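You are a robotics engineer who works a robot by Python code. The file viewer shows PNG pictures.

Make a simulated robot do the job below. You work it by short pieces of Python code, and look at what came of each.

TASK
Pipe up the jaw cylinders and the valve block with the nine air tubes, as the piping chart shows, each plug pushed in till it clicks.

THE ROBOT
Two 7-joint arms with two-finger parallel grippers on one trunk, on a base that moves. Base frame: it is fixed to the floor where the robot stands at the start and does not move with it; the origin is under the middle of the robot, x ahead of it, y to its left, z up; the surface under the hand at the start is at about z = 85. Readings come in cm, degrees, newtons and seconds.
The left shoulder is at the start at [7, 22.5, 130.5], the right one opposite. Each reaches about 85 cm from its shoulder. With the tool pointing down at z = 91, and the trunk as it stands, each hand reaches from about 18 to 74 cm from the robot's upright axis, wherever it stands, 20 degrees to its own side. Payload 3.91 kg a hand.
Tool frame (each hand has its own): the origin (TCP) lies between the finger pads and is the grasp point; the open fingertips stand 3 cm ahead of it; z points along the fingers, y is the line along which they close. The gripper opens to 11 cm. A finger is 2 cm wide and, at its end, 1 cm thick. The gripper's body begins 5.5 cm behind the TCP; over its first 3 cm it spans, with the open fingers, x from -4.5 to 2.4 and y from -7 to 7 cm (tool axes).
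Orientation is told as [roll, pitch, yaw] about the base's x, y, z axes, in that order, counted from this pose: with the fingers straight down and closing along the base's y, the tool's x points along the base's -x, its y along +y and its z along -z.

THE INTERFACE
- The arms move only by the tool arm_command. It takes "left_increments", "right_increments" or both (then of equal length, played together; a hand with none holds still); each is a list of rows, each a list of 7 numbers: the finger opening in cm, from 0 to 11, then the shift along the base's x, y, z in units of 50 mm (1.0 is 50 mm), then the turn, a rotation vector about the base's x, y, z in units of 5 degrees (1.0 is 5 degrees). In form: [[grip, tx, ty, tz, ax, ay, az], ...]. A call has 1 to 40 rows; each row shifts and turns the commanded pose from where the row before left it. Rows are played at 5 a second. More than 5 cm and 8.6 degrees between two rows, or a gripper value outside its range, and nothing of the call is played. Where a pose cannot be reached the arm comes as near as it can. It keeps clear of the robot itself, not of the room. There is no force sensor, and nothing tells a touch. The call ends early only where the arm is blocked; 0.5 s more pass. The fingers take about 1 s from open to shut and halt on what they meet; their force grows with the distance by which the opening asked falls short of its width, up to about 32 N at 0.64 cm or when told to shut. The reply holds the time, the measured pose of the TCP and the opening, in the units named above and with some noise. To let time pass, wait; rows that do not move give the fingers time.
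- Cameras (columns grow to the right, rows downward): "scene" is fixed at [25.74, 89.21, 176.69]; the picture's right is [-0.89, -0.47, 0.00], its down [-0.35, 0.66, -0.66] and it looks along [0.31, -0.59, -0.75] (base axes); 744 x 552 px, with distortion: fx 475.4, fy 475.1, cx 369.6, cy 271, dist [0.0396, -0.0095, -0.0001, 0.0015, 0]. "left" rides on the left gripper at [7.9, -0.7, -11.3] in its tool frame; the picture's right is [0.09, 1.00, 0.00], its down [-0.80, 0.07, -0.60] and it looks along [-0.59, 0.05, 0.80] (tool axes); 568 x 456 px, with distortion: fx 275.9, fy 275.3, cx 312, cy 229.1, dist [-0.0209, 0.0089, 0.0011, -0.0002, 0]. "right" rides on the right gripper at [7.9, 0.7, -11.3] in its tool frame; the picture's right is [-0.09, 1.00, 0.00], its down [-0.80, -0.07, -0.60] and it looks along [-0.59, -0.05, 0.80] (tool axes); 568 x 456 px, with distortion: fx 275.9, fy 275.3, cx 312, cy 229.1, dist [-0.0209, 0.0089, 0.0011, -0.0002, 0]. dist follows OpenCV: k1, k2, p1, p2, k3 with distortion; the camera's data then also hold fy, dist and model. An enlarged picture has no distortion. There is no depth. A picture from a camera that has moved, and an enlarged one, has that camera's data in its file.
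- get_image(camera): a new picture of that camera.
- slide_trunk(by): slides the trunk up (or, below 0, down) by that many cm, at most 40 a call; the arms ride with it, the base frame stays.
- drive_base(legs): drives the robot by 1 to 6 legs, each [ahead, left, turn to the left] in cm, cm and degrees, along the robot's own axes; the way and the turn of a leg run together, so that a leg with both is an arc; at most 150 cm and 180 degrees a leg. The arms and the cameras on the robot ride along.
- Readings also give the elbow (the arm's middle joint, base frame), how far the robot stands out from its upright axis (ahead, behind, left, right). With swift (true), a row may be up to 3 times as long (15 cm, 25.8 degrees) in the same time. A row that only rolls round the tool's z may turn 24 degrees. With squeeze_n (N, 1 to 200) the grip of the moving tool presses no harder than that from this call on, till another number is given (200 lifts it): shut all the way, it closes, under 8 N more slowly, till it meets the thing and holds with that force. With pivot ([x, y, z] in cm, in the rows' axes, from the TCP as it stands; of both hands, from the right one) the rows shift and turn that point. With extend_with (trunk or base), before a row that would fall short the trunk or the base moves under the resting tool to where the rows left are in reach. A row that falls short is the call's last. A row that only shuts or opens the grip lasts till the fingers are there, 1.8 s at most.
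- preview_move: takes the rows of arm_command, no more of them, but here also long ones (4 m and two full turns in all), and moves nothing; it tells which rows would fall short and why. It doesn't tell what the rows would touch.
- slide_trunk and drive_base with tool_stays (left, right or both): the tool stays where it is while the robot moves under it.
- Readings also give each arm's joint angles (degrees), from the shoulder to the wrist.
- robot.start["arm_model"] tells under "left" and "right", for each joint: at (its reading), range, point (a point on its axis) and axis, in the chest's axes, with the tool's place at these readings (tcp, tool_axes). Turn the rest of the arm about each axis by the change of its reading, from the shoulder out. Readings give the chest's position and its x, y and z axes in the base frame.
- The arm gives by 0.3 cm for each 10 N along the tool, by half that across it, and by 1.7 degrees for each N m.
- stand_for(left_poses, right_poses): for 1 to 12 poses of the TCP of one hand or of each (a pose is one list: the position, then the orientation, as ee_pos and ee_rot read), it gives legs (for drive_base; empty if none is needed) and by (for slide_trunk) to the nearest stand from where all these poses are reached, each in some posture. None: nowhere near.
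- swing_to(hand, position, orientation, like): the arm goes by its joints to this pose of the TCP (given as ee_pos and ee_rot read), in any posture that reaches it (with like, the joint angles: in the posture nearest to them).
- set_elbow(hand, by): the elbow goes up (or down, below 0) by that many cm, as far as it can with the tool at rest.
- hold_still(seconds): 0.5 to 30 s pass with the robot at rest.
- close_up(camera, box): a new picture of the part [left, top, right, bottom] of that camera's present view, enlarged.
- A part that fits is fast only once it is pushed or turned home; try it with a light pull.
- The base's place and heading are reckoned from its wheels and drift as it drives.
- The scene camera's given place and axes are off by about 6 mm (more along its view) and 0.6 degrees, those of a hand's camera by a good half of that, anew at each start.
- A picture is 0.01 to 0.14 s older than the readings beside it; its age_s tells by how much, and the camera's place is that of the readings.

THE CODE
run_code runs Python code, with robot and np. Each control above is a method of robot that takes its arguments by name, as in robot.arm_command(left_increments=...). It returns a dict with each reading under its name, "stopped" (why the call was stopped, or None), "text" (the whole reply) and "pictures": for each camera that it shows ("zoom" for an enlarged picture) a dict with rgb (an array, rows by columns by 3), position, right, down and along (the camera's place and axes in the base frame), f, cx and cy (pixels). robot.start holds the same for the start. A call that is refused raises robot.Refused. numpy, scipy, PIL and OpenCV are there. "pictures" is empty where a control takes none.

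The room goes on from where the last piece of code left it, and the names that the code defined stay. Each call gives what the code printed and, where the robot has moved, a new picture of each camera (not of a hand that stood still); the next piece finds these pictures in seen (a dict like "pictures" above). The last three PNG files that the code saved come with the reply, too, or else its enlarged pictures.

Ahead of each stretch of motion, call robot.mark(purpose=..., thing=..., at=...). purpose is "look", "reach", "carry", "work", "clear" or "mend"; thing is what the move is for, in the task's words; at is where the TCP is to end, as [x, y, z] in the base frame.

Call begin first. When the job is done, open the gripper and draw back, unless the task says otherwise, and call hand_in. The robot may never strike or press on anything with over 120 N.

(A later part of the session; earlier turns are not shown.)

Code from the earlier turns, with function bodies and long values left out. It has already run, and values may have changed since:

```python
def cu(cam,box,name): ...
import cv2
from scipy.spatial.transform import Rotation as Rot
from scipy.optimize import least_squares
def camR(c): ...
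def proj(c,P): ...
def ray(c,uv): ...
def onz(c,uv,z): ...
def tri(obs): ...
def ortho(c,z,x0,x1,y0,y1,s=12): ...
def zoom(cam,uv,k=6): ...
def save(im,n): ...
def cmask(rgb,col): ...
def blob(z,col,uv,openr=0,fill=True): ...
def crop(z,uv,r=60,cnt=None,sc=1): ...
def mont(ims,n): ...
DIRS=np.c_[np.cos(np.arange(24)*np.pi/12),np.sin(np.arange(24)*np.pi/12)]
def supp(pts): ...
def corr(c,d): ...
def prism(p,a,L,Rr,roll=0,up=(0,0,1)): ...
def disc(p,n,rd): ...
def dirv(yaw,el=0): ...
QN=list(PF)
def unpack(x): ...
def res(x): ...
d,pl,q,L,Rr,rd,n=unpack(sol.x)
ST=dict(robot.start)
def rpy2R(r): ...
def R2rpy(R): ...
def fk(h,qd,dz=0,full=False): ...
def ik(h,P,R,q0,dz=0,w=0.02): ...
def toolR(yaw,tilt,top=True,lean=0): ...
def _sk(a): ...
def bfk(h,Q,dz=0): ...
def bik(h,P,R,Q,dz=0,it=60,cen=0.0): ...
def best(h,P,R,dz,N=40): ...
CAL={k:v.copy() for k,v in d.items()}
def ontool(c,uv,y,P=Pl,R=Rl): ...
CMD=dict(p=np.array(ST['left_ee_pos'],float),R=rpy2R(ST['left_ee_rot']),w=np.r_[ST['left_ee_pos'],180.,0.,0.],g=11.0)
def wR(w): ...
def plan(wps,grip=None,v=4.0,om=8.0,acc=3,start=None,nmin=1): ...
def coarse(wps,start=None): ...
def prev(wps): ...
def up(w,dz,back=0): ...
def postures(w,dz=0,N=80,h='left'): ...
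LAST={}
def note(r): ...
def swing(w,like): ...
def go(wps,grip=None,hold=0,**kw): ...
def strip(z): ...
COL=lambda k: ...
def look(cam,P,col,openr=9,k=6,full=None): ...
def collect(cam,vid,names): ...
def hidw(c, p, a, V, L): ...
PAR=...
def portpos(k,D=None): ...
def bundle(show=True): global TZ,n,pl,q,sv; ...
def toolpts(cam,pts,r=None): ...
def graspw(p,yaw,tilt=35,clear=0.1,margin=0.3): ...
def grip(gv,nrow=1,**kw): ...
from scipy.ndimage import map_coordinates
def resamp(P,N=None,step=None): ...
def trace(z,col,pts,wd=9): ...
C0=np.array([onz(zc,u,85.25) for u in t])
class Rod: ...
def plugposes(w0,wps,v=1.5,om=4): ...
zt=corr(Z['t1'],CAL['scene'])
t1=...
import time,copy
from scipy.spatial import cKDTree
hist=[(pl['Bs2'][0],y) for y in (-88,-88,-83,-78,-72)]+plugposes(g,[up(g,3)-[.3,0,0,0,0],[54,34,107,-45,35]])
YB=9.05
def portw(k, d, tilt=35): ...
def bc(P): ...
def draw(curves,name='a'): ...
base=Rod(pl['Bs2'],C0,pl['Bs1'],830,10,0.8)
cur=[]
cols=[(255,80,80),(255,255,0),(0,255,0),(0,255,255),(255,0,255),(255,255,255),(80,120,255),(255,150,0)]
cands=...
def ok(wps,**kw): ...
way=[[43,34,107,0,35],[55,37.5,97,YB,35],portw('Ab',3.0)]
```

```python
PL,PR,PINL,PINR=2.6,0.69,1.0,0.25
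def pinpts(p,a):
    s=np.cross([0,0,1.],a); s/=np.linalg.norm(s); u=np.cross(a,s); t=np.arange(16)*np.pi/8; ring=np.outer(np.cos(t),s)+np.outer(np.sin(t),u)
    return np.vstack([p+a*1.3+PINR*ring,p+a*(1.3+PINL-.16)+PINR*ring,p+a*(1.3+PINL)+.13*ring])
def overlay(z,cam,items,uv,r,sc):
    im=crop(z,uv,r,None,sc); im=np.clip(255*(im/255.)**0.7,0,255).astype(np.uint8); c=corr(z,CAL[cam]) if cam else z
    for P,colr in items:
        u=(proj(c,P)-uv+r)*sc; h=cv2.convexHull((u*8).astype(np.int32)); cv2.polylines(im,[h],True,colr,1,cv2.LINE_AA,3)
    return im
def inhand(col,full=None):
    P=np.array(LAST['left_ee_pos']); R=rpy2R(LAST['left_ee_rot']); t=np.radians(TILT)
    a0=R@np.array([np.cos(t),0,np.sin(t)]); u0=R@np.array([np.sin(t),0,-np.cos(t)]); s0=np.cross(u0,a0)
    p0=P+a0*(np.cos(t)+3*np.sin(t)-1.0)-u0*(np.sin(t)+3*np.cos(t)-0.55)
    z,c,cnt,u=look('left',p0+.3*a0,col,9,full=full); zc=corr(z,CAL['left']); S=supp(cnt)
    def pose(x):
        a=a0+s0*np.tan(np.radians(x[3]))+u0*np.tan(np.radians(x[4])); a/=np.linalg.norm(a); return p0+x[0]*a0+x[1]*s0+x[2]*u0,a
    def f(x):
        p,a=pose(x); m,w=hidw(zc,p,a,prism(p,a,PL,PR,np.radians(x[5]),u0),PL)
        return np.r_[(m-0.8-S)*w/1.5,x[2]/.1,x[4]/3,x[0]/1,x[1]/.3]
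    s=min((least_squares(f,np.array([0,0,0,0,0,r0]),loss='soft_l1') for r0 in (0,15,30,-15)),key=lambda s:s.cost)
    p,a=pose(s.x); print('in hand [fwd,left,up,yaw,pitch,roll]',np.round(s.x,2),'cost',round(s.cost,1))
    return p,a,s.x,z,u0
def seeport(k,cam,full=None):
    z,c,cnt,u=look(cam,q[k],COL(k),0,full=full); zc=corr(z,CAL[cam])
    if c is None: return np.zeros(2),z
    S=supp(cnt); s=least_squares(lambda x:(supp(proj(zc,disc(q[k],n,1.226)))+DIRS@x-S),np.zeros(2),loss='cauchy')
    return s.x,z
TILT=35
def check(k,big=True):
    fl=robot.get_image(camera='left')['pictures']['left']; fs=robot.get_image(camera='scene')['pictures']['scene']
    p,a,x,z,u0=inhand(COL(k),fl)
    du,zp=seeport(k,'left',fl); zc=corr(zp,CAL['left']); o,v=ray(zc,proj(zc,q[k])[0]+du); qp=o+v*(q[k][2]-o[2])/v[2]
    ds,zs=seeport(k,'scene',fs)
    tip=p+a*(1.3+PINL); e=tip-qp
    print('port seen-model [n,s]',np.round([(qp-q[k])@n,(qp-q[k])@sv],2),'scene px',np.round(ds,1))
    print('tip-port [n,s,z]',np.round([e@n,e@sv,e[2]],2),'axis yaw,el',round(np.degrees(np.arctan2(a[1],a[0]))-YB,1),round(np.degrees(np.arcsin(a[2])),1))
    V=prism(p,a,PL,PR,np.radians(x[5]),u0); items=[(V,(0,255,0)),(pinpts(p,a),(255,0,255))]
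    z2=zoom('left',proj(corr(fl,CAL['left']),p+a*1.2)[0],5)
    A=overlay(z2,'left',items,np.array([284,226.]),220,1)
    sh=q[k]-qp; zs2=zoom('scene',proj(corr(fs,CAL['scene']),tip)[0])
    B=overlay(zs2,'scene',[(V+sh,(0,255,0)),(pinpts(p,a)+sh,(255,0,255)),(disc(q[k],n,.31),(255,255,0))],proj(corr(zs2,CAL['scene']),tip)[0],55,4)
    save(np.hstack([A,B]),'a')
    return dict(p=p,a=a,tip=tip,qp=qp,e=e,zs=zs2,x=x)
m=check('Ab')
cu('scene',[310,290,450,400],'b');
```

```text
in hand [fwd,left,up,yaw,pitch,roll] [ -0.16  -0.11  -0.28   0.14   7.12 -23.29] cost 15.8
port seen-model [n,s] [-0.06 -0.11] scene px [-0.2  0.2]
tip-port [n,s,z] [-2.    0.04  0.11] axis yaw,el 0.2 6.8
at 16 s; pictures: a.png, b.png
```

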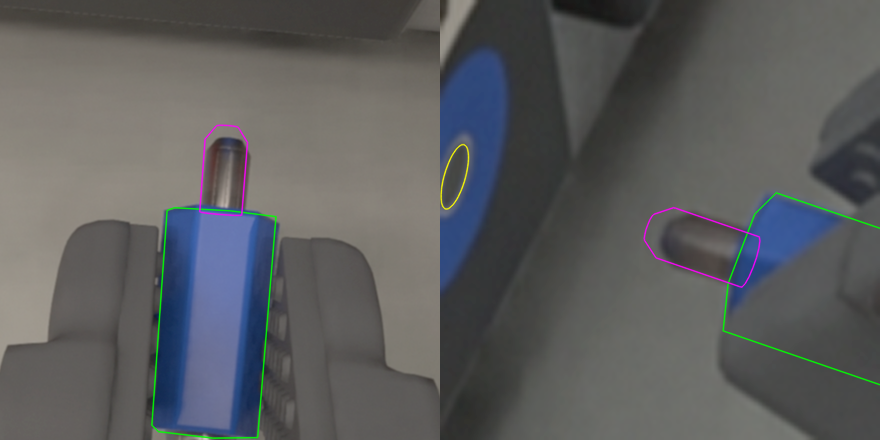

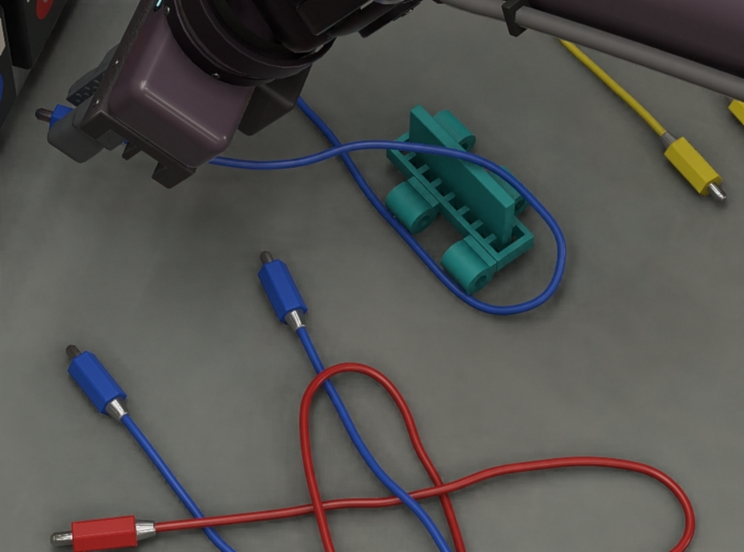

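```python
def frame(a,u0):
    s=np.cross(u0,a); s/=np.linalg.norm(s); return s,np.cross(a,s)
def boxhit(o,P,lo,hi):
    d=P-o; t1=(lo-o)/(d+1e-12); t2=(hi-o)/(d+1e-12); tn=np.minimum(t1,t2).max(1); tf=np.maximum(t1,t2).min(1)
    return (tn<tf)&(tn<0.995)&(tf>0)
def occl(c,P,hand):
    if hand is None: return np.zeros(len(P),bool)
    T,R,op=hand; o=R.T@(c['position']-T); Q=(P-T)@R; h=op/2; out=np.zeros(len(P),bool)
    for lo,hi in [([-1.1,h-.05,-6],[1.1,h+1.1,3.08]),([-1.1,-h-1.1,-6],[1.1,-h+.05,3.08]),([-1.15,h,-6],[1.15,h+1.7,1.4]),([-1.15,-h-1.7,-6],[1.15,-h,1.4]),([-1.9,-7.2,-11],[2.9,7.2,-5.3])]:
        out|=boxhit(o,Q,np.array(lo),np.array(hi))
    return out
PIN=dict(L=0.87,R=0.25,ch=0.15,rt=0.13)
def edges(c,p,a,roll,u0):
    # sample points (local plug coordinates) with tangents, for the edges seen from camera c
    s,u=frame(a,u0); B=np.c_[a,s,u]; o=B.T@(c['position']-p); t=np.arange(6)*np.pi/3+roll
    ring=np.c_[np.zeros(6),PR*np.cos(t),PR*np.sin(t)]; nf=np.c_[np.zeros(6),np.cos(t+np.pi/6),np.sin(t+np.pi/6)]
    vis=nf@o>0.6; X=np.array([1.,0,0]); P=[];T=[];W=[];K=[]
    def add(A,Bq,m,w,kind):
        for f in np.linspace(.12,.88,m): P.append(A+(Bq-A)*f); T.append((Bq-A)/np.linalg.norm(Bq-A)); W.append(w); K.append(kind)
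    for i in range(6):
        if vis[i] or vis[i-1]: add(ring[i]-1.3*X,ring[i]+1.3*X,12,.6 if vis[i] and vis[i-1] else 1,0)
        for sg in (1,-1):
            if vis[i] or sg*o[0]>1.3: add(ring[i]+sg*1.3*X,ring[(i+1)%6]+sg*1.3*X,4,1,0)
    w=np.cross(X,o); w/=np.linalg.norm(w); e=1.3+PIN['L']
    for sg in (1,-1):
        add(1.5*X+sg*w*PIN['R'],(e-PIN['ch'])*X+sg*w*PIN['R'],8,1.3,1); add((e-PIN['ch'])*X+sg*w*PIN['R'],e*X+sg*w*PIN['rt'],3,1,1)
    dn=np.cross(w,X); dn*=-np.sign(dn@o)*np.sign(o[0])*-1; ex=PIN['rt']*abs(o[0])/np.linalg.norm(o[1:])
    add((e+.7*ex)*X+w*PIN['rt']*.8,(e+.7*ex)*X-w*PIN['rt']*.8,5,1.3,1)
    return np.array(P),np.array(T),np.array(W),np.array(K)
def edgefit(views,pose,x0,prior,hand=None,radii=(10,6,4,3,3),extra=None):
    x=np.array(x0,float); ims=[cv2.GaussianBlur((255*(z['rgb']/255.)**0.6).astype(np.float32),(0,0),sg) for z,c,sg,wt in views]
    for rad in radii:
        p,a,roll,u0=pose(x); B=np.c_[(a,)+frame(a,u0)]; M=[]
        for (z,c,sg,wt),im in zip(views,ims):
            P,T,W,K=edges(c,p,a,roll,u0); Pw=P@B.T+p; keep=~occl(c,Pw,hand)
            if extra is not None: keep&=extra(c,Pw)
            P,T,W,K,Pw=P[keep],T[keep],W[keep],K[keep],Pw[keep]
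            if len(P)==0: continue
            uv=proj(c,Pw); tv=proj(c,Pw+.05*T@B.T)-uv; tv/=np.linalg.norm(tv,axis=1)[:,None]; nv=tv[:,::-1]*[1,-1]
            sc=c['f']/((p-c['position'])@c['along'])/100; r_=max(1.6,rad*sc*(1.6 if sc<.5 else 1)); o=np.arange(-r_-1,r_+1.01,.25)
            prof=0
            for dt in (-1.5,0,1.5):
                S=uv[:,None]+o[None,:,None]*nv[:,None]+dt*tv[:,None]; prof=prof+np.stack([map_coordinates(im[...,ch],[S[...,1],S[...,0]],order=1,mode='nearest') for ch in range(3)],-1)/3
            gm=np.linalg.norm(prof[:,8:]-prof[:,:-8],axis=2)/2; oo=o[4:-4]; j=(gm*np.exp(-.5*(oo/r_)**2)).argmax(1)
            st=gm[np.arange(len(j)),j]; w=W*wt*np.clip(st/3,0,1)*(j>0)*(j<len(oo)-1)
            M.append((c,P,K,nv,(uv*nv).sum(1)+oo[j],w,roll))
        def f(x):
            p,a,roll,u0=pose(x); B=np.c_[(a,)+frame(a,u0)]; out=[]
            for c,P,K,nv,tg,w,r0 in M:
                Pr=np.where(K[:,None]==0,P@Rot.from_rotvec([roll-r0,0,0]).as_matrix().T,P); r=((proj(c,Pr@B.T+p)*nv).sum(1)-tg)*w
                out.append(np.sign(r)*np.sqrt(np.log1p(r*r)))
            return np.concatenate(out+[prior(x)])
        s=least_squares(f,x,diff_step=None,x_scale=[.05]*3+[2,2,4][:len(x)-3]); x=s.x
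    sd=np.sqrt(np.diag(np.linalg.inv(s.jac.T@s.jac+1e-9*np.eye(len(x)))))
    return x,sd,s.cost,sum(m[5].sum() for m in M)
def wire(z,c,p,a,roll,u0,uv,r,sc,hand=None,more=()):
    im=crop(z,uv,r,None,sc); im=np.clip(255*(im/255.)**0.65,0,255).astype(np.uint8)
    P,T,W,K=edges(c,p,a,roll,u0); Pw=P@np.c_[(a,)+frame(a,u0)].T+p; kp=~occl(c,Pw,hand)
    for u,k in zip((proj(c,Pw[kp])-uv+r-.5)*sc+sc/2-.5,K[kp]): cv2.circle(im,tuple(np.round(u).astype(int)),1,(0,255,0) if k==0 else (255,255,0),-1)
    for Q in more:
        for u in (proj(c,Q)-uv+r-.5)*sc+sc/2-.5: cv2.circle(im,tuple(np.round(u).astype(int)),1,(0,255,255),-1)
    return im
def check(k,show=True,x0=None):
    fl=robot.get_image(camera='left')['pictures']['left']; fs=robot.get_image(camera='scene')['pictures']['scene']
    du,zp=seeport(k,'left',fl); zc=corr(zp,CAL['left']); o,v=ray(zc,proj(zc,q[k])[0]+du); sh=q[k]-(o+v*(q[k][2]-o[2])/v[2])
    if np.linalg.norm(sh)>0.5: print('port fit off',sh); sh=sh*0
    ds,zs=seeport(k,'scene',fs)
    P=np.array(LAST['left_ee_pos'])+sh; R=rpy2R(LAST['left_ee_rot']); t=np.radians(TILT); hand=(P,R,LAST['left_opening'])
    a0=R@np.array([np.cos(t),0,np.sin(t)]); u0=R@np.array([np.sin(t),0,-np.cos(t)]); s0=np.cross(u0,a0)
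    p0=P+a0*(np.cos(t)+3*np.sin(t)-1.0)-u0*(np.sin(t)+3*np.cos(t)-0.55)
    def pose(x):
        a=a0+s0*np.tan(np.radians(x[3]))+u0*np.tan(np.radians(x[4])); a/=np.linalg.norm(a); return p0+x[0]*a0+x[1]*s0+x[2]*u0,a,np.radians(x[5]),u0
    z1=zoom('left',proj(corr(fl,CAL['left']),p0-sh+.5*a0)[0],6); c1=corr(z1,CAL['left']); c1['position']=c1['position']+sh
    z2=zoom('scene',proj(corr(fs,CAL['scene']),p0+1.5*a0)[0]); c2=corr(z2,CAL['scene'])
    c,cnt=blob(z1,COL(k),proj(c1,p0)[0],9); o,v=ray(c1,c); pc=o+v*((p0-o)@u0)/(v@u0); xi=[(pc-p0)@a0,(pc-p0)@s0,0,0,0,0]
    pri=lambda x:np.array([x[2]/.15,x[4]/3,x[3]/3]); ex=lambda c,Pw:Pw@n<PAR['geo'][5]-.05
    rs=[edgefit([(z1,c1,1.2,.5),(z2,c2,.7,1.2)],pose,np.r_[xi[:2],u_,0,0,r0],pri,hand,extra=ex) for r0,u_ in ((0,0),(0,-.15),(30,0),(15,0),(-15,0))] if x0 is None else [edgefit([(z1,c1,1.2,.5),(z2,c2,.7,1.2)],pose,x0,pri,hand,extra=ex)]
    x,sd,cost,wsum=min(rs,key=lambda r:r[2]-.6*r[3]); p,a,roll,_=pose(x); tip=p+a*(1.3+PIN['L']); e=tip-q[k]
    print('hand shift',np.round(sh,2),'scene port px',np.round(ds,1)); print('in hand [fwd,left,up,yaw,pitch,roll]',np.round(x,2),'sd',np.round(sd,2),'alts',[(round(r[0][2],2),round(r[0][4],1),round(r[0][5]),round(r[2]-.6*r[3])) for r in rs])
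    print('tip-port [n,s,z]',np.round([e@n,e@sv,e[2]],2),'shoulder gap',round(-(p+1.3*a-q[k])@n,2),'axis yaw,el',round(np.degrees(np.arctan2(a[1],a[0]))-YB,1),round(np.degrees(np.arcsin(a[2])),1))
    if show: save(np.hstack([wire(z1,c1,p,a,roll,u0,np.array([284,226.]),220,1,hand),wire(z2,c2,p,a,roll,u0,proj(c2,tip)[0],44,5,hand,[disc(q[k],n,.31)[::6]])]),'a')
    return dict(p=p,a=a,tip=tip,e=np.array([e@n,e@sv,e[2]]),x=x,gap=-(p+1.3*a-q[k])@n,sh=sh)
m=check('Ab')
```

```text
hand shift [0.05 0.12 0.  ] scene port px [-0.3  0.1]
in hand [fwd,left,up,yaw,pitch,roll] [-0.16 -0.16 -0.23  0.32  3.65 -6.68] sd [0.01 0.01 0.02 0.2  0.65 0.82] alts [(np.float64(-0.24), np.float64(3.7), 5, -37), (np.float64(-0.23), np.float64(3.7), -7, -39), (np.float64(-0.24), np.float64(3.9), 31, -35), (np.float64(-0.24), np.float64(3.8), 0, -36), (np.float64(-0.23), np.float64(3.6), -19, -39)]
tip-port [n,s,z] [-2.12 -0.    0.01] shoulder gap 2.99 axis yaw,el 0.4 3.4
at 16 s; pictures: a.png
```

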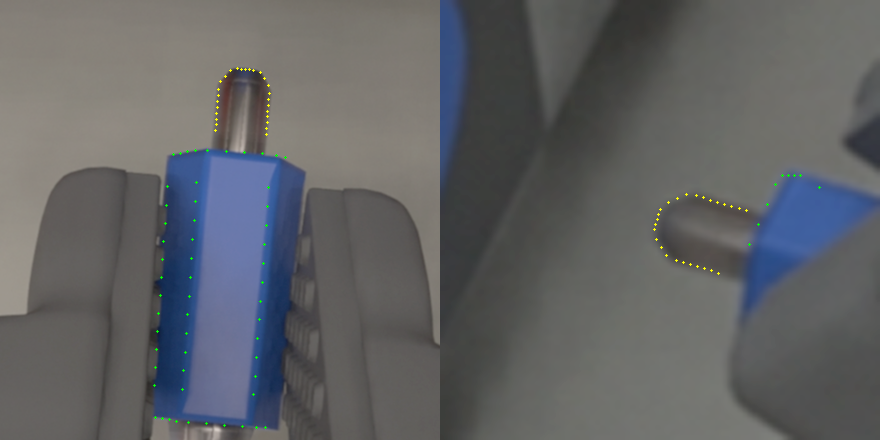

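```python
def rel(dn=0,ds=0,dz=0,base=None):
    w=(CMD['w'] if base is None else base).copy(); w[:3]+=dn*n+ds*sv+[0,0,dz]; return w
robot.mark(purpose='work',thing='blue plug into VALVE A blue',at=[float(x) for x in rel(3.0)[:3]])
go([rel(1.9)],v=0.8,acc=2,hold=1)
m=check('Ab')
```

```text
t 17.1 pos [64.72, 39.99, 93.42] rot [0.1, 34.7, -170.9] open 1.26 q [  84   56 -110   77  -34  -15  -63]  
   err [-0.07  0.12 -0.05] [-0.13  0.28 -0.01] base [0.02, 0.06, -0.2] trunk [-80.0, 14.0]
{"left joints allow a turn about the tool's z of": [130.0, -360.0]}
hand shift [ 0.18 -0.01  0.  ] scene port px [-0.5  0.1]
in hand [fwd,left,up,yaw,pitch,roll] [-0.14 -0.03 -0.18 -1.18  4.48  6.02] sd [0.01 0.02 0.02 0.48 0.65 1.66] alts [(np.float64(-0.18), np.float64(4.5), 6, -38), (np.float64(-0.2), np.float64(4.7), -2, -37), (np.float64(-0.19), np.float64(4.6), 30, -36), (np.float64(-0.19), np.float64(4.5), 6, -38), (np.float64(-0.18), np.float64(4.4), -20, -37)]
tip-port [n,s,z] [-0.26  0.01 -0.03] shoulder gap 1.13 axis yaw,el -1.2 4.2
at 17 s; pictures: scene, left, a.png
```

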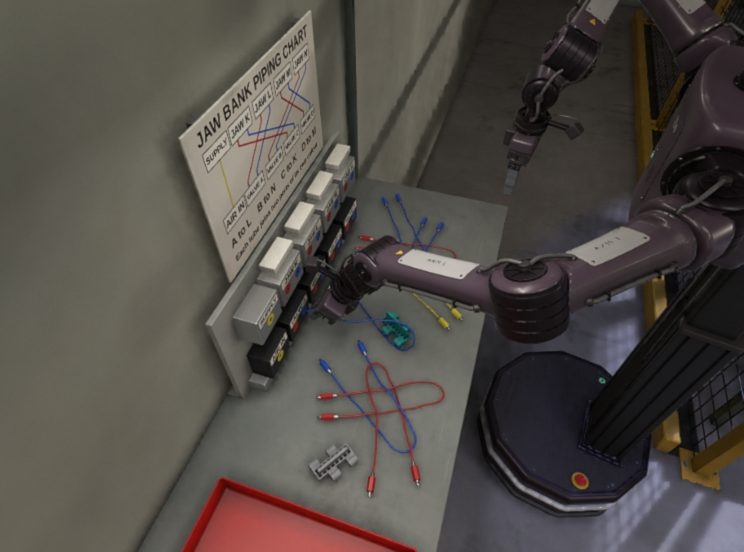

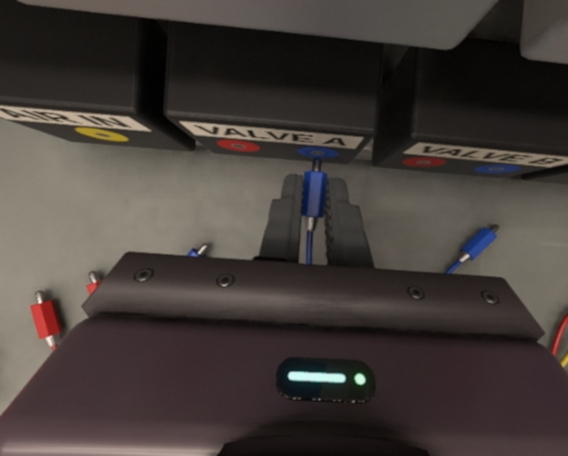

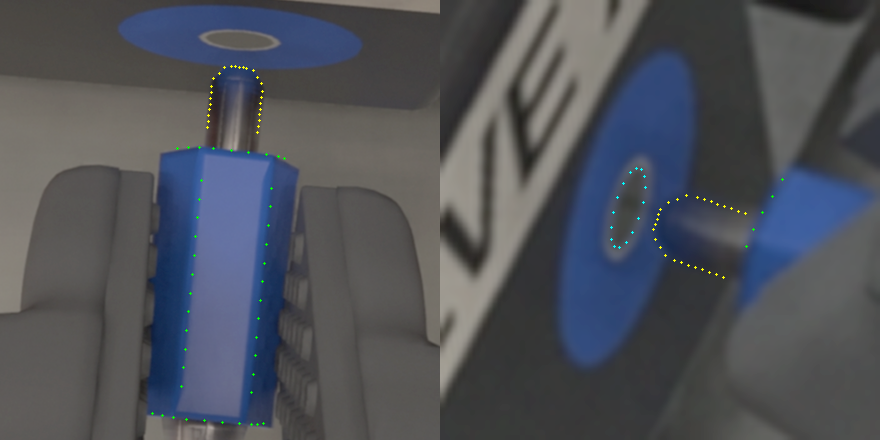

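```python
go([rel(1.35,0,0.02)],v=0.35,acc=1,hold=2)
def home_view(k,name='a'):
    fl=robot.get_image(camera='left')['pictures']['left']; fs=robot.get_image(camera='scene')['pictures']['scene']
    z1=zoom('left',proj(corr(fl,CAL['left']),q[k]-1.0*n)[0],6); z2=zoom('scene',proj(corr(fs,CAL['scene']),q[k])[0])
    A=crop(z1,(284,226),220); B=crop(z2,proj(corr(z2,CAL['scene']),q[k]-.7*n)[0],55,None,4)
    im=np.clip(255*(np.hstack([A,B])/255.)**0.65,0,255).astype(np.uint8)
    if name: save(im,name)
    return im
home_view('Ab');
```

```text
t 18.4 pos [65.5, 39.96, 93.46] rot [-0.1, 34.2, -171.1] open 1.25 q [  83   54 -109   73  -35  -13  -63]  
   err [-0.62 -0.12 -0.03] [-0.04  0.8  -0.09] base [0.0, 0.06, -0.2] trunk [-80.0, 14.0]
{"left joints allow a turn about the tool's z of": [130.0, -360.0]}
at 18 s; pictures: scene, left, a.png
```

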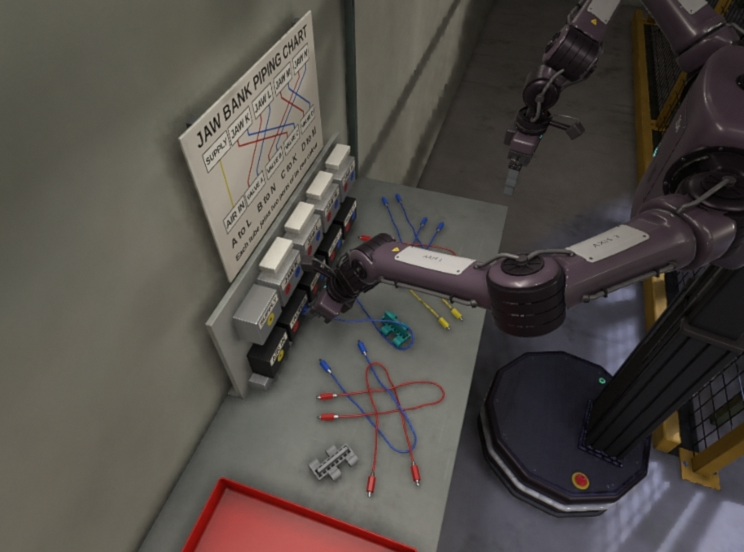

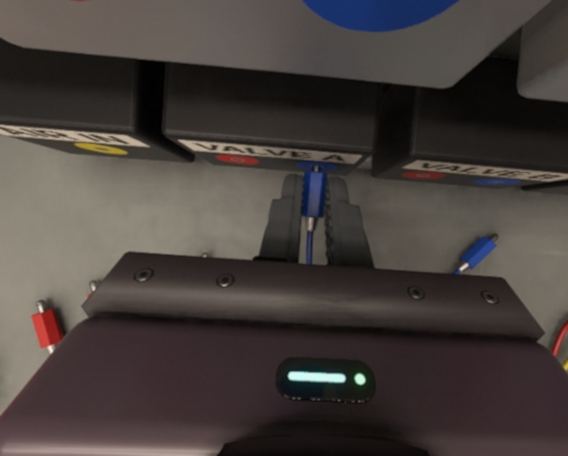

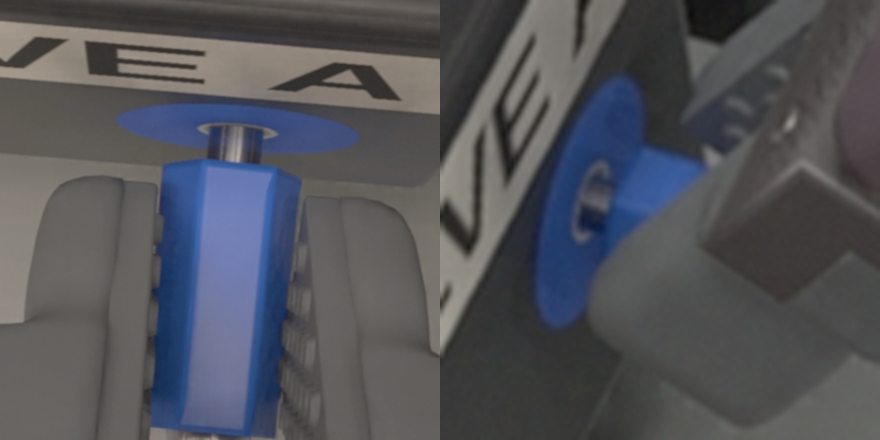

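```python
go([rel(0.4,0,0)],v=0.25,acc=1,hold=2)
home_view('Ab'); print(LAST['chest position'],LAST['chest axes'])
```

```text
t 19.3 pos [65.95, 40.1, 93.44] rot [-0.1, 34.1, -170.9] open 1.25 q [  83   53 -109   72  -35  -13  -64]  
   err [-0.57 -0.04 -0.05] [-0.06  0.9   0.11] base [0.02, 0.06, -0.2] trunk [-80.0, 14.0]
{"left joints allow a turn about the tool's z of": [130.0, -360.0]}
[0.22, 0.07, 130.44] [[1.0, 0.0002, -0.0015], [-0.0002, 1.0, -0.001], [0.0015, 0.001, 1.0]]
at 19 s; pictures: scene, left, a.png
```

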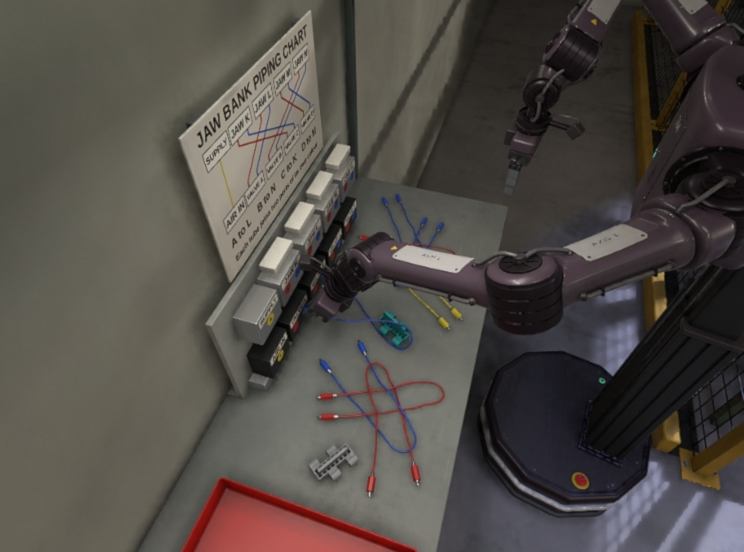

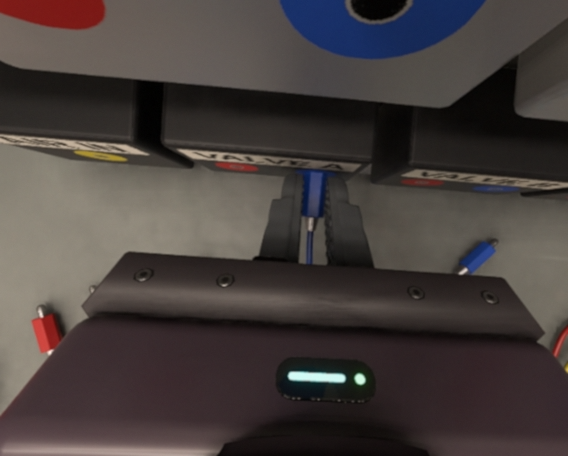

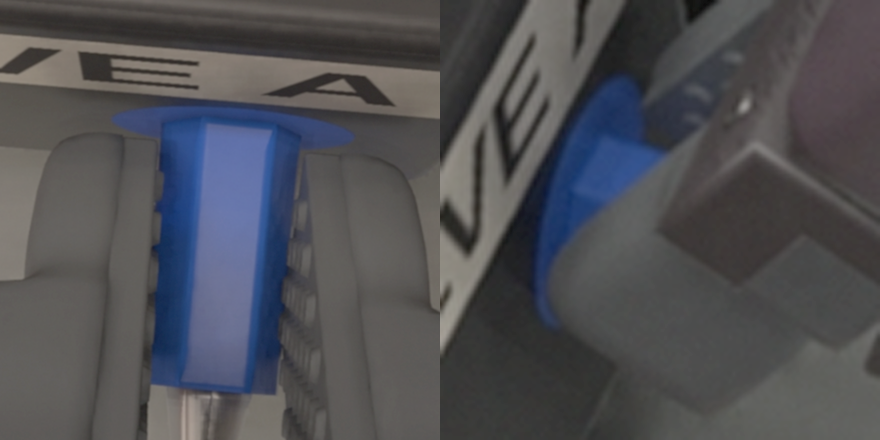

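```python
h0=home_view('Ab',None)
go([rel(0.25,0,0)],v=0.25,acc=1,hold=1); h1=home_view('Ab',None); print(LAST['chest position'],LAST['chest axes'][0])
go([rel(-1.1,0,0)],v=0.4,acc=1,hold=1); h2=home_view('Ab',None); print(LAST['chest position'],LAST['chest axes'][0])
save(np.vstack([h[40:300] for h in (h0,h1,h2)]),'a')
```

```text
t 20.0 pos [65.97, 40.09, 93.44] rot [-0.1, 33.9, -171.0] open 1.25 q [  83   53 -109   71  -35  -12  -64]  
   err [-0.79 -0.09 -0.05] [-0.09  1.1   0.01] base [0.01, 0.06, -0.2] trunk [-80.0, 14.0]
{"left joints allow a turn about the tool's z of": [130.0, -360.0]}
[0.11, 0.11, 130.4] [1.0, 0.0002, -0.0011]
t 20.9 pos [65.92, 40.08, 93.39] rot [0.1, 35.0, -170.9] open 1.25 q [  83   55 -109   74  -34  -14  -64]  
   err [ 0.24  0.07 -0.1 ] [-0.08 -0.01 -0.01] base [0.05, 0.07, -0.2] trunk [-80.0, 14.0]
{"left joints allow a turn about the tool's z of": [130.0, -360.0]}
[0.66, 0.27, 130.44] [1.0, -0.0007, -0.005]
at 21 s; pictures: scene, a.png
```

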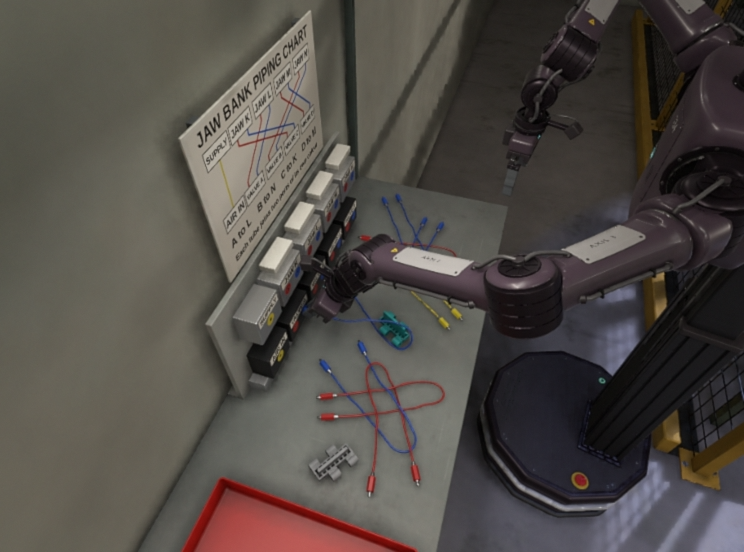

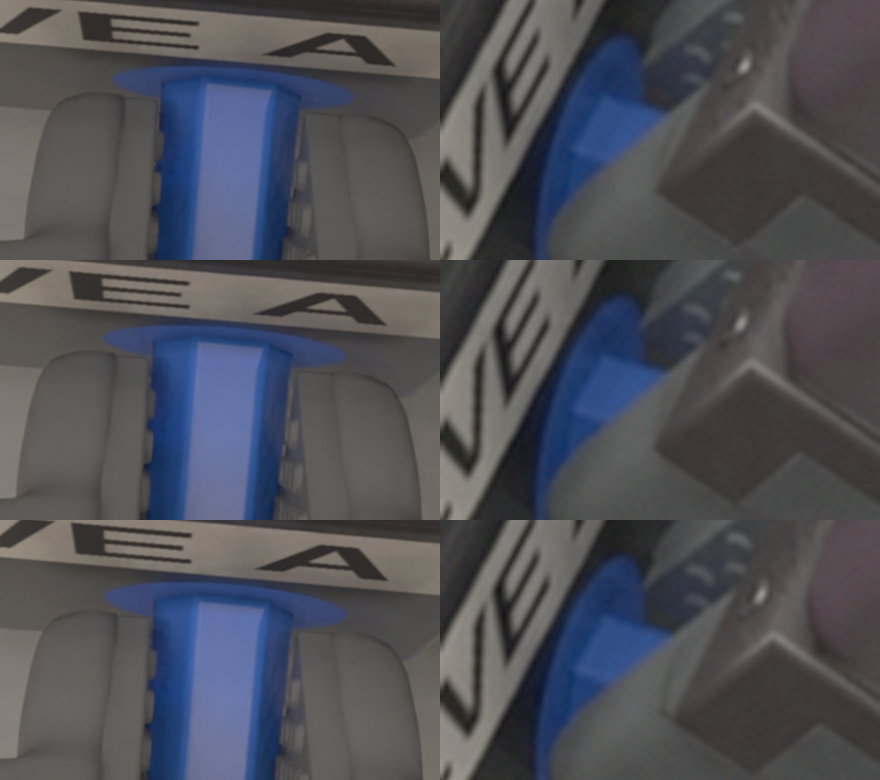

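```python
DONE={'Ab':'Bs2'}
MAP=dict(x0=24,x1=80,y0=-16,y1=74,s=14)
def omap(z0=85.3):
    s=MAP['s']; ys=MAP['y1']-np.arange((MAP['y1']-MAP['y0'])*s)/s; xs=MAP['x1']-np.arange((MAP['x1']-MAP['x0'])*s)/s
    X,Y=np.meshgrid(xs,ys,indexing='ij'); P=np.c_[X.ravel(),Y.ravel(),np.full(X.size,z0)]; out=np.zeros(X.shape+(3,),np.uint8); bestd=np.full(X.shape,-1e9)
    for uv in [(370,470),(370,355),(400,240),(430,355)]:
        z=zoom('scene',uv,3.4); u=proj(corr(z,CAL['scene']),P).reshape(X.shape+(2,)).astype(np.float32); h,w=z['rgb'].shape[:2]
        dd=np.minimum(np.minimum(u[...,0],w-1-u[...,0]),np.minimum(u[...,1],h-1-u[...,1])); im=cv2.remap(z['rgb'],u[...,0],u[...,1],cv2.INTER_CUBIC)
        k=dd>bestd; out[k]=im[k]; bestd[k]=dd[k]
    return out
def w2m(P): P=np.atleast_2d(P); return np.c_[(MAP['y1']-P[:,1])*MAP['s'],(MAP['x1']-P[:,0])*MAP['s']]
def m2w(u,z=85.3): u=np.atleast_2d(u); return np.c_[MAP['x1']-u[:,1]/MAP['s'],MAP['y1']-u[:,0]/MAP['s'],np.full(len(u),z)]
def showmap(im,curves=(),name='a'):
    im=np.clip(255*(im/255.)**0.8,0,255).astype(np.uint8)
    for x in range(30,80,10):
        r=int(w2m([x,0,0])[0,1]); cv2.line(im,(0,r),(14,r),(255,255,255),1); cv2.putText(im,f'x{x}',(16,r+4),0,0.45,(255,255,0),1)
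    for y in range(-10,74,10):
        r=int(w2m([0,y,0])[0,0]); cv2.line(im,(r,0),(r,14),(255,255,255),1); cv2.putText(im,f'y{y}',(r+2,24),0,0.45,(255,255,0),1)
    for X,c in curves:
        u=w2m(X).astype(np.int32); cv2.polylines(im,[u],False,c,1,cv2.LINE_AA); cv2.circle(im,tuple(u[-2]),6,c,1)
    save(im,name)
def follow(im,col,pa,pb,L=47.5):
    # beam search along the coloured tube from plug pa's rear to plug pb's rear
    m=cv2.GaussianBlur(cmask(im,col).astype(np.float32),(0,0),1.5); st=0.5
    P=(pa[0]-2.1*dirv(pa[1]))[None,:2]; H=np.radians([pa[1]+180.]); Sc=np.zeros(1); paths=P[:,None]; end=(pb[0]-2.1*dirv(pb[1]))[:2]; bestp=None
    da=np.radians(np.arange(-20,21,4.))
    for i in range(int((L+3)/st)):
        H2=(H[:,None]+da).ravel(); ix=np.repeat(np.arange(len(H)),len(da)); P2=P[ix]+st*np.c_[np.cos(H2),np.sin(H2)]; u=w2m(P2)
        S2=Sc[ix]+map_coordinates(m,[u[:,1],u[:,0]],order=1)-3*np.tile(da,len(H))**2-5*(np.linalg.norm(P2-end,axis=1)>(L+3-i*st))
        o=np.argsort(-S2); key=np.c_[np.round(P2[o]/.12),np.round(H2[o]/.12)].astype(int); _,f=np.unique(key,axis=0,return_index=True); o=o[np.sort(f)][:1200]
        P,H,Sc=P2[o],H2[o],S2[o]; paths=np.concatenate([paths[ix[o]],P[:,None]],1)
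        if i*st>L-4:
            sc=Sc-.7*i-8*np.linalg.norm(P-end,axis=1); j=sc.argmax()
            if bestp is None or sc[j]>bestp[0]: bestp=(sc[j],paths[j])
    return np.c_[bestp[1],np.full(len(bestp[1]),85.3)]
OM=omap(); REST={'Bs':(pl['Bs2'],C0,pl['Bs1'])}
for t in ('Rc','Rd'): REST[t]=(pl[t+'1'],follow(OM,'R',pl[t+'1'],pl[t+'2']),pl[t+'2']); print(t,len(REST[t][1])*.5)
showmap(OM,[(REST[t][1],(255,255,255)) for t in ('Rc','Rd')])
cu('scene',[340,355,440,440],'b');
```

```text
Rc 48.0
Rd 47.5
at 21 s; pictures: a.png, b.png
```

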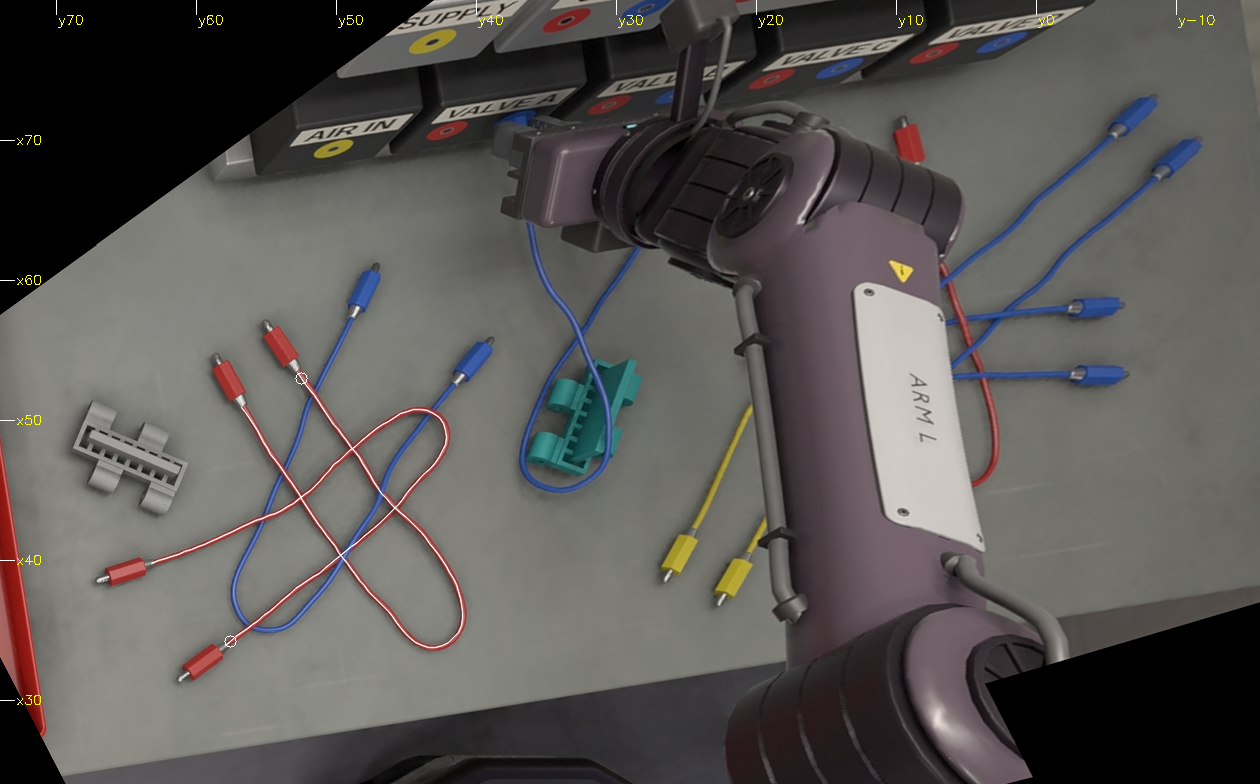

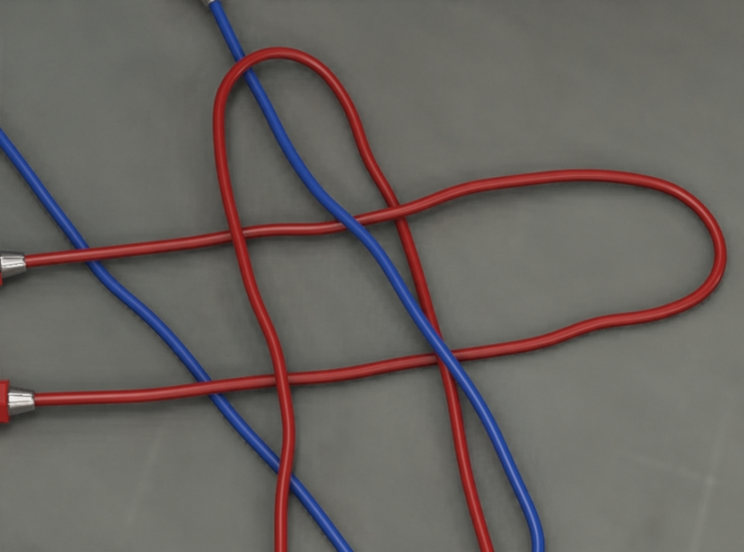

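```python
def mkrod(t,first):
    pa,C,pb=REST[t]
    return Rod(pa,C,pb,830,10,0.8) if first==0 else Rod(pb,C[::-1],pa,830,10,0.8)
def simcarry(rod,g,way):
    r_=copy.deepcopy(rod); r_.follow([(r_.p,g[3])]*2+plugposes(g,way)); return r_
g=graspw(*pl['Rc1']); rod=mkrod('Rc',0); cur=[]
for v_,c in zip([[[48,57,100,50,35]],[[50,58,110,50,35]],[[46,52,104,50,35]],[[55,58,100,60,35]]],cols):
    r_=simcarry(rod,g,[up(g,4)]+v_+[portw('Ar',5),portw('Ar',0)]); print(v_,r_.free()); cur.append((r_.X.copy(),c))
showmap(OM,cur)
out=rel(-2.5,0,4)
print(ok([out,[50,55,101,55,35],up(g,5),g,up(g,4),[48,57,100,50,35],portw('Ar',3)]))
```

```text
[[48, 57, 100, 50, 35]] (array([33. , 59.5, 85.5]), 125, 3)
[[50, 58, 110, 50, 35]] (array([32. , 59.2, 85.6]), 147, 3)
[[46, 52, 104, 50, 35]] (array([32.6, 59.2, 85.6]), 136, 4)
[[55, 58, 100, 60, 35]] (array([33.3, 59.3, 85.5]), 119, 3)
True
at 21 s; pictures: scene, a.png
```

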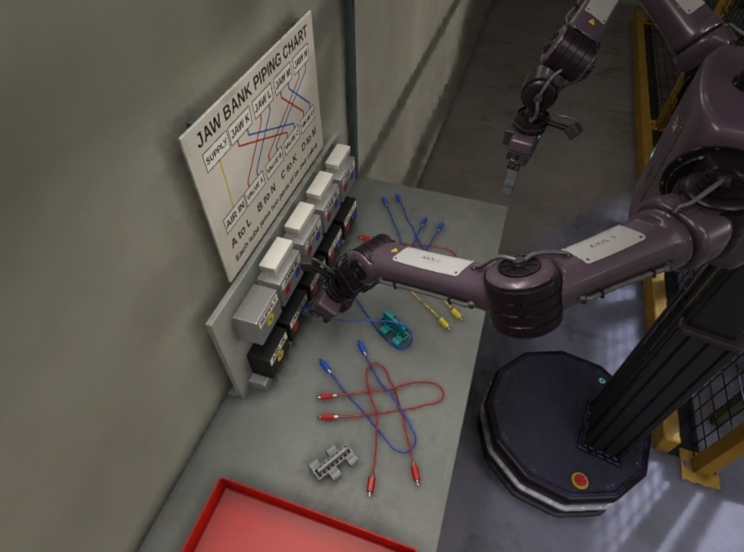

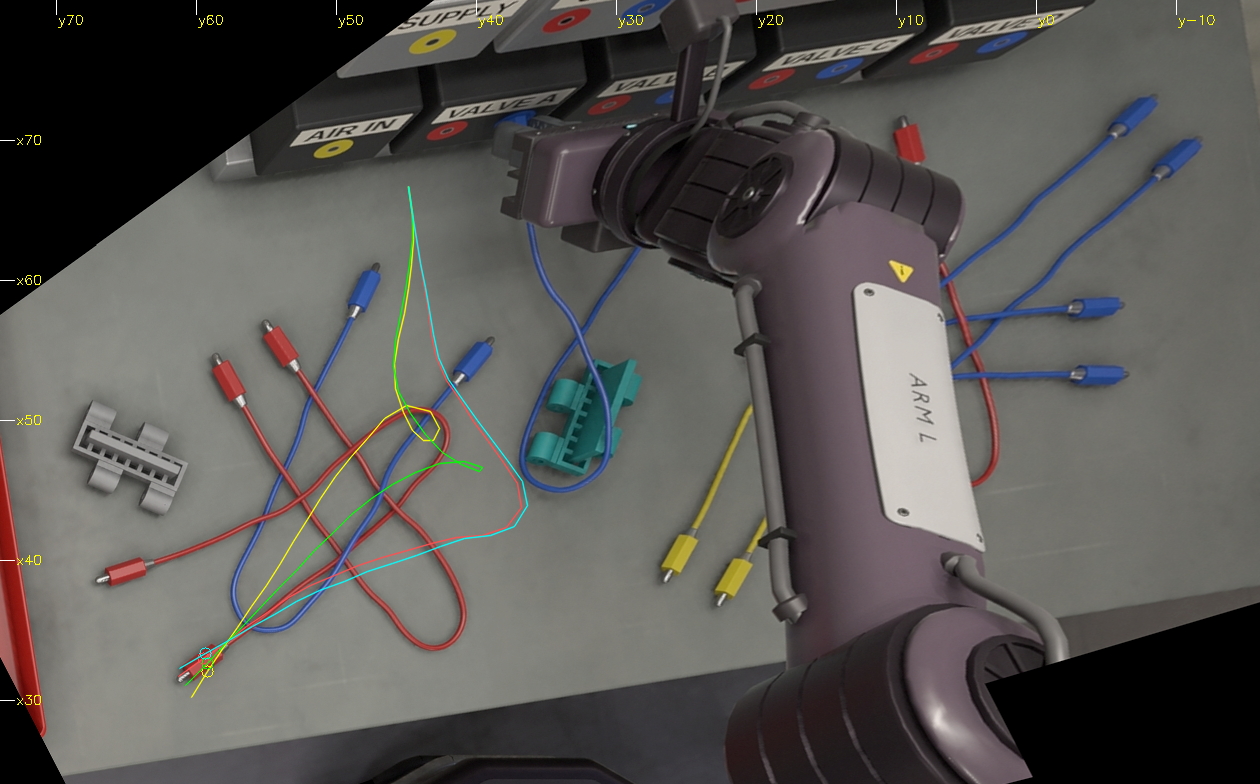

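```python
def mountchk():
    c=robot.get_image(camera='left')['pictures']['left']; R=rpy2R(LAST['left_ee_rot'])
    print('mount vs reading',R.T@(c['position']-LAST['left_ee_pos']),'vs cmd',CMD['R'].T@(c['position']-CMD['p']),R.T@c['along'],CMD['R'].T@c['along'])
mountchk()
for cam in('left',):
    c=robot.start['pictures'][cam]; R=rpy2R(ST['left_ee_rot']); print(R.T@(c['position']-ST['left_ee_pos']),R.T@c['along'],R.T@c['right'])
def at(w): return [float(x) for x in w[:3]]
def release(thing,op=2.8,relax=0.2,back=2.5,lift=4.0):
    w=rel(relax); out=rel(-back,0,lift,w); robot.mark(purpose='clear',thing=thing,at=at(out))
    r0,e,_=plan([w],acc=1); e['g']=op; r1,e2,_=plan([rel(-.9,0,.9,w),out],start=e,v=2.5,acc=2)
    r=robot.arm_command(left_increments=r0+[[op,0,0,0,0,0,0]]+r1); CMD.update(e2); note(r)
release('blue plug in VALVE A blue'); mountchk()
hv=home_view('Ab','a')
robot.mark(purpose='reach',thing='red air tube, first plug',at=at(g))
go([[50,55,100,55,35],up(g,4.0)],grip=3.2,hold=1); mountchk()
```

```text
mount vs reading [  7.77   -0.71  -11.212] vs cmd [  7.92   -0.761 -10.988] [-0.593  0.052  0.803] [-0.593  0.053  0.803]
[  7.85   -0.65  -11.239] [-0.591  0.053  0.805] [ 0.088  0.996 -0.001]
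t 22.8 pos [63.29, 39.68, 97.53] rot [0.0, 34.9, -170.8] open 2.87 q [  88   61 -107   84  -40  -18  -62]  
   err [-0.12  0.03  0.04] [-0.02  0.1   0.15] base [0.02, 0.06, -0.2] trunk [-80.0, 14.0]
{"left joints allow a turn about the tool's z of": [120.0, -360.0]}
mount vs reading [  7.759  -0.597 -11.219] vs cmd [  7.713  -0.646 -11.304] [-0.592  0.053  0.804] [-0.593  0.053  0.803]
t 26.3 pos [39.5, 63.85, 92.1] rot [0.1, 34.9, -73.0] open 3.26 q [  82   71 -110   72  -75  -27   22]  
   err [-0.1   0.17 -0.03] [-0.07 -0.11 -0.08] base [0.02, 0.06, -0.2] trunk [-80.0, 14.0]
{"left joints allow a turn about the tool's z of": [200.0, -150.0]}
mount vs reading [  7.56   -0.822 -11.285] vs cmd [  7.721  -0.892 -11.134] [-0.591  0.05   0.805] [-0.592  0.051  0.804]
at 26 s; pictures: scene, left, a.png
```

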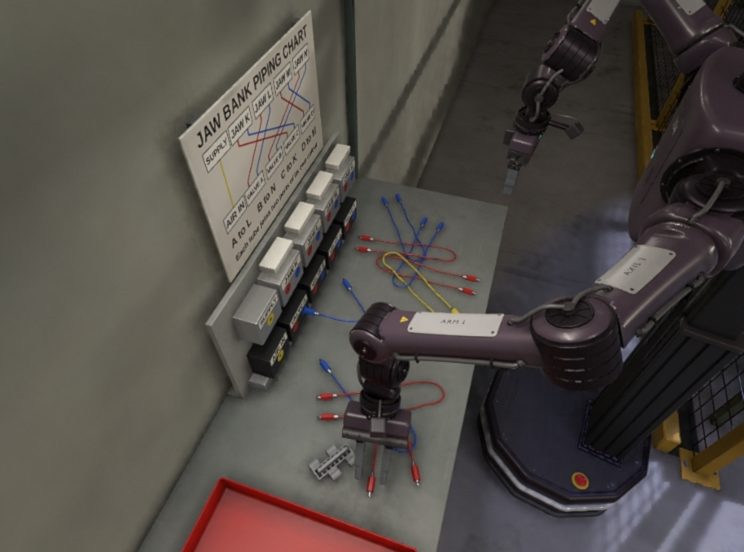

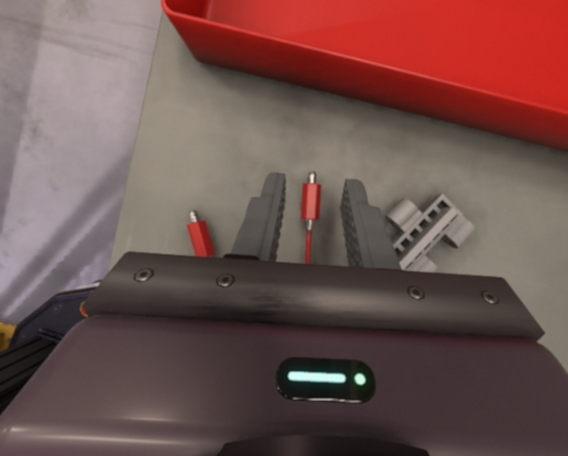

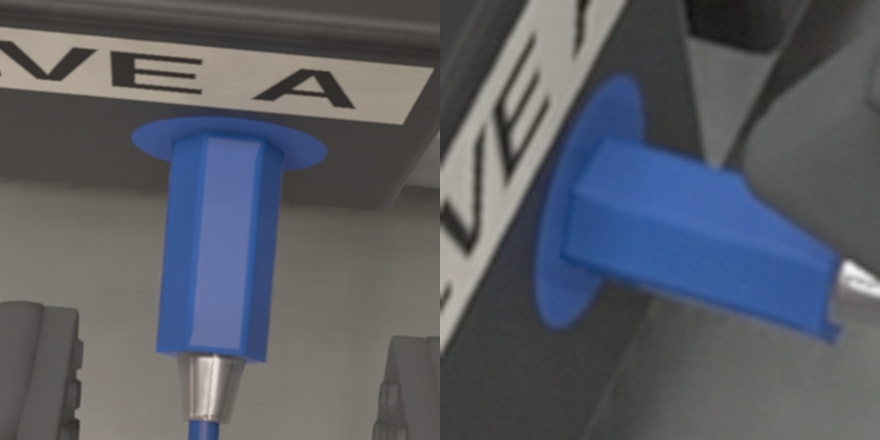

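```python
_al=np.array([-0.592,0.052,0.804]);_al/=np.linalg.norm(_al); _r=np.array([0.088,0.996,0.0]);_r-=_al*(_r@_al);_r/=np.linalg.norm(_r)
MNT=corr(dict(position=np.array([7.78,-0.68,-11.24]),right=_r,down=np.cross(_al,_r),along=_al),CAL['left'])
def handcam(z,P=None,R=None):
    # the picture's camera, placed by the fixed mount on the commanded hand pose
    P=CMD['p'] if P is None else P; R=CMD['R'] if R is None else R; c=dict(z); c['position']=P+R@MNT['position']
    for k in('right','down','along'): c[k]=R@MNT[k]
    return c
def fullpic(cam): return robot.get_image(camera=cam)['pictures'][cam]
def findplug(col,p,yaw,name='a'):
    fl=fullpic('left'); z=zoom('left',proj(handcam(fl),p)[0],5); c=handcam(z); cc,cnt=blob(z,col,proj(c,p)[0],9); S=supp(cnt); p0=onz(c,cc,85.6)
    def f(x):
        pp=p0+x[:3]; a=dirv(x[3]); m,w=hidw(c,pp,a,prism(pp,a,PL,PR),PL); return np.r_[(m-0.8-S)*w/1.5,x[2]/.3]
    s=least_squares(f,np.array([0,0,0,yaw]),loss='soft_l1'); pp=p0+s.x[:3]
    print('plug',np.round(pp,2),'yaw',round(s.x[3],1),'moved',np.round(pp-p,2),'cost',round(s.cost,1))
    im=z['rgb'].copy(); cv2.polylines(im,[cv2.convexHull(proj(c,prism(pp,dirv(s.x[3]),PL,PR)).astype(np.int32))],True,(0,255,0),1); save(im,name)
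    return pp,s.x[3],s.cost
pp,yw,cost=findplug('R',*pl['Rc1'])
OM1=omap()
zs=corr(fullpic('scene'),CAL['scene'])
for t,c in (('Y','Y'),('Ra','R'),('Rb','R'),('Ba','B'),('Bb','B')): REST[t]=(pl[t+'1'],follow(OM1,c,pl[t+'1'],pl[t+'2']),pl[t+'2']); print(t,len(REST[t][1])*.5)
showmap(OM1,[(REST[t][1],(255,255,255)) for t in ('Y','Ra','Rb','Ba','Bb')],'b')
cu('scene',[365,220,470,300],'c');
```

```text
plug [39.25 64.98 85.52] yaw 107.4 moved [ 0.1  -0.17 -0.03] cost 1.4
Y 50.0
Ra 48.0
Rb 47.5
Ba 51.0
Bb 48.0
at 26 s; pictures: a.png, b.png, c.png
```

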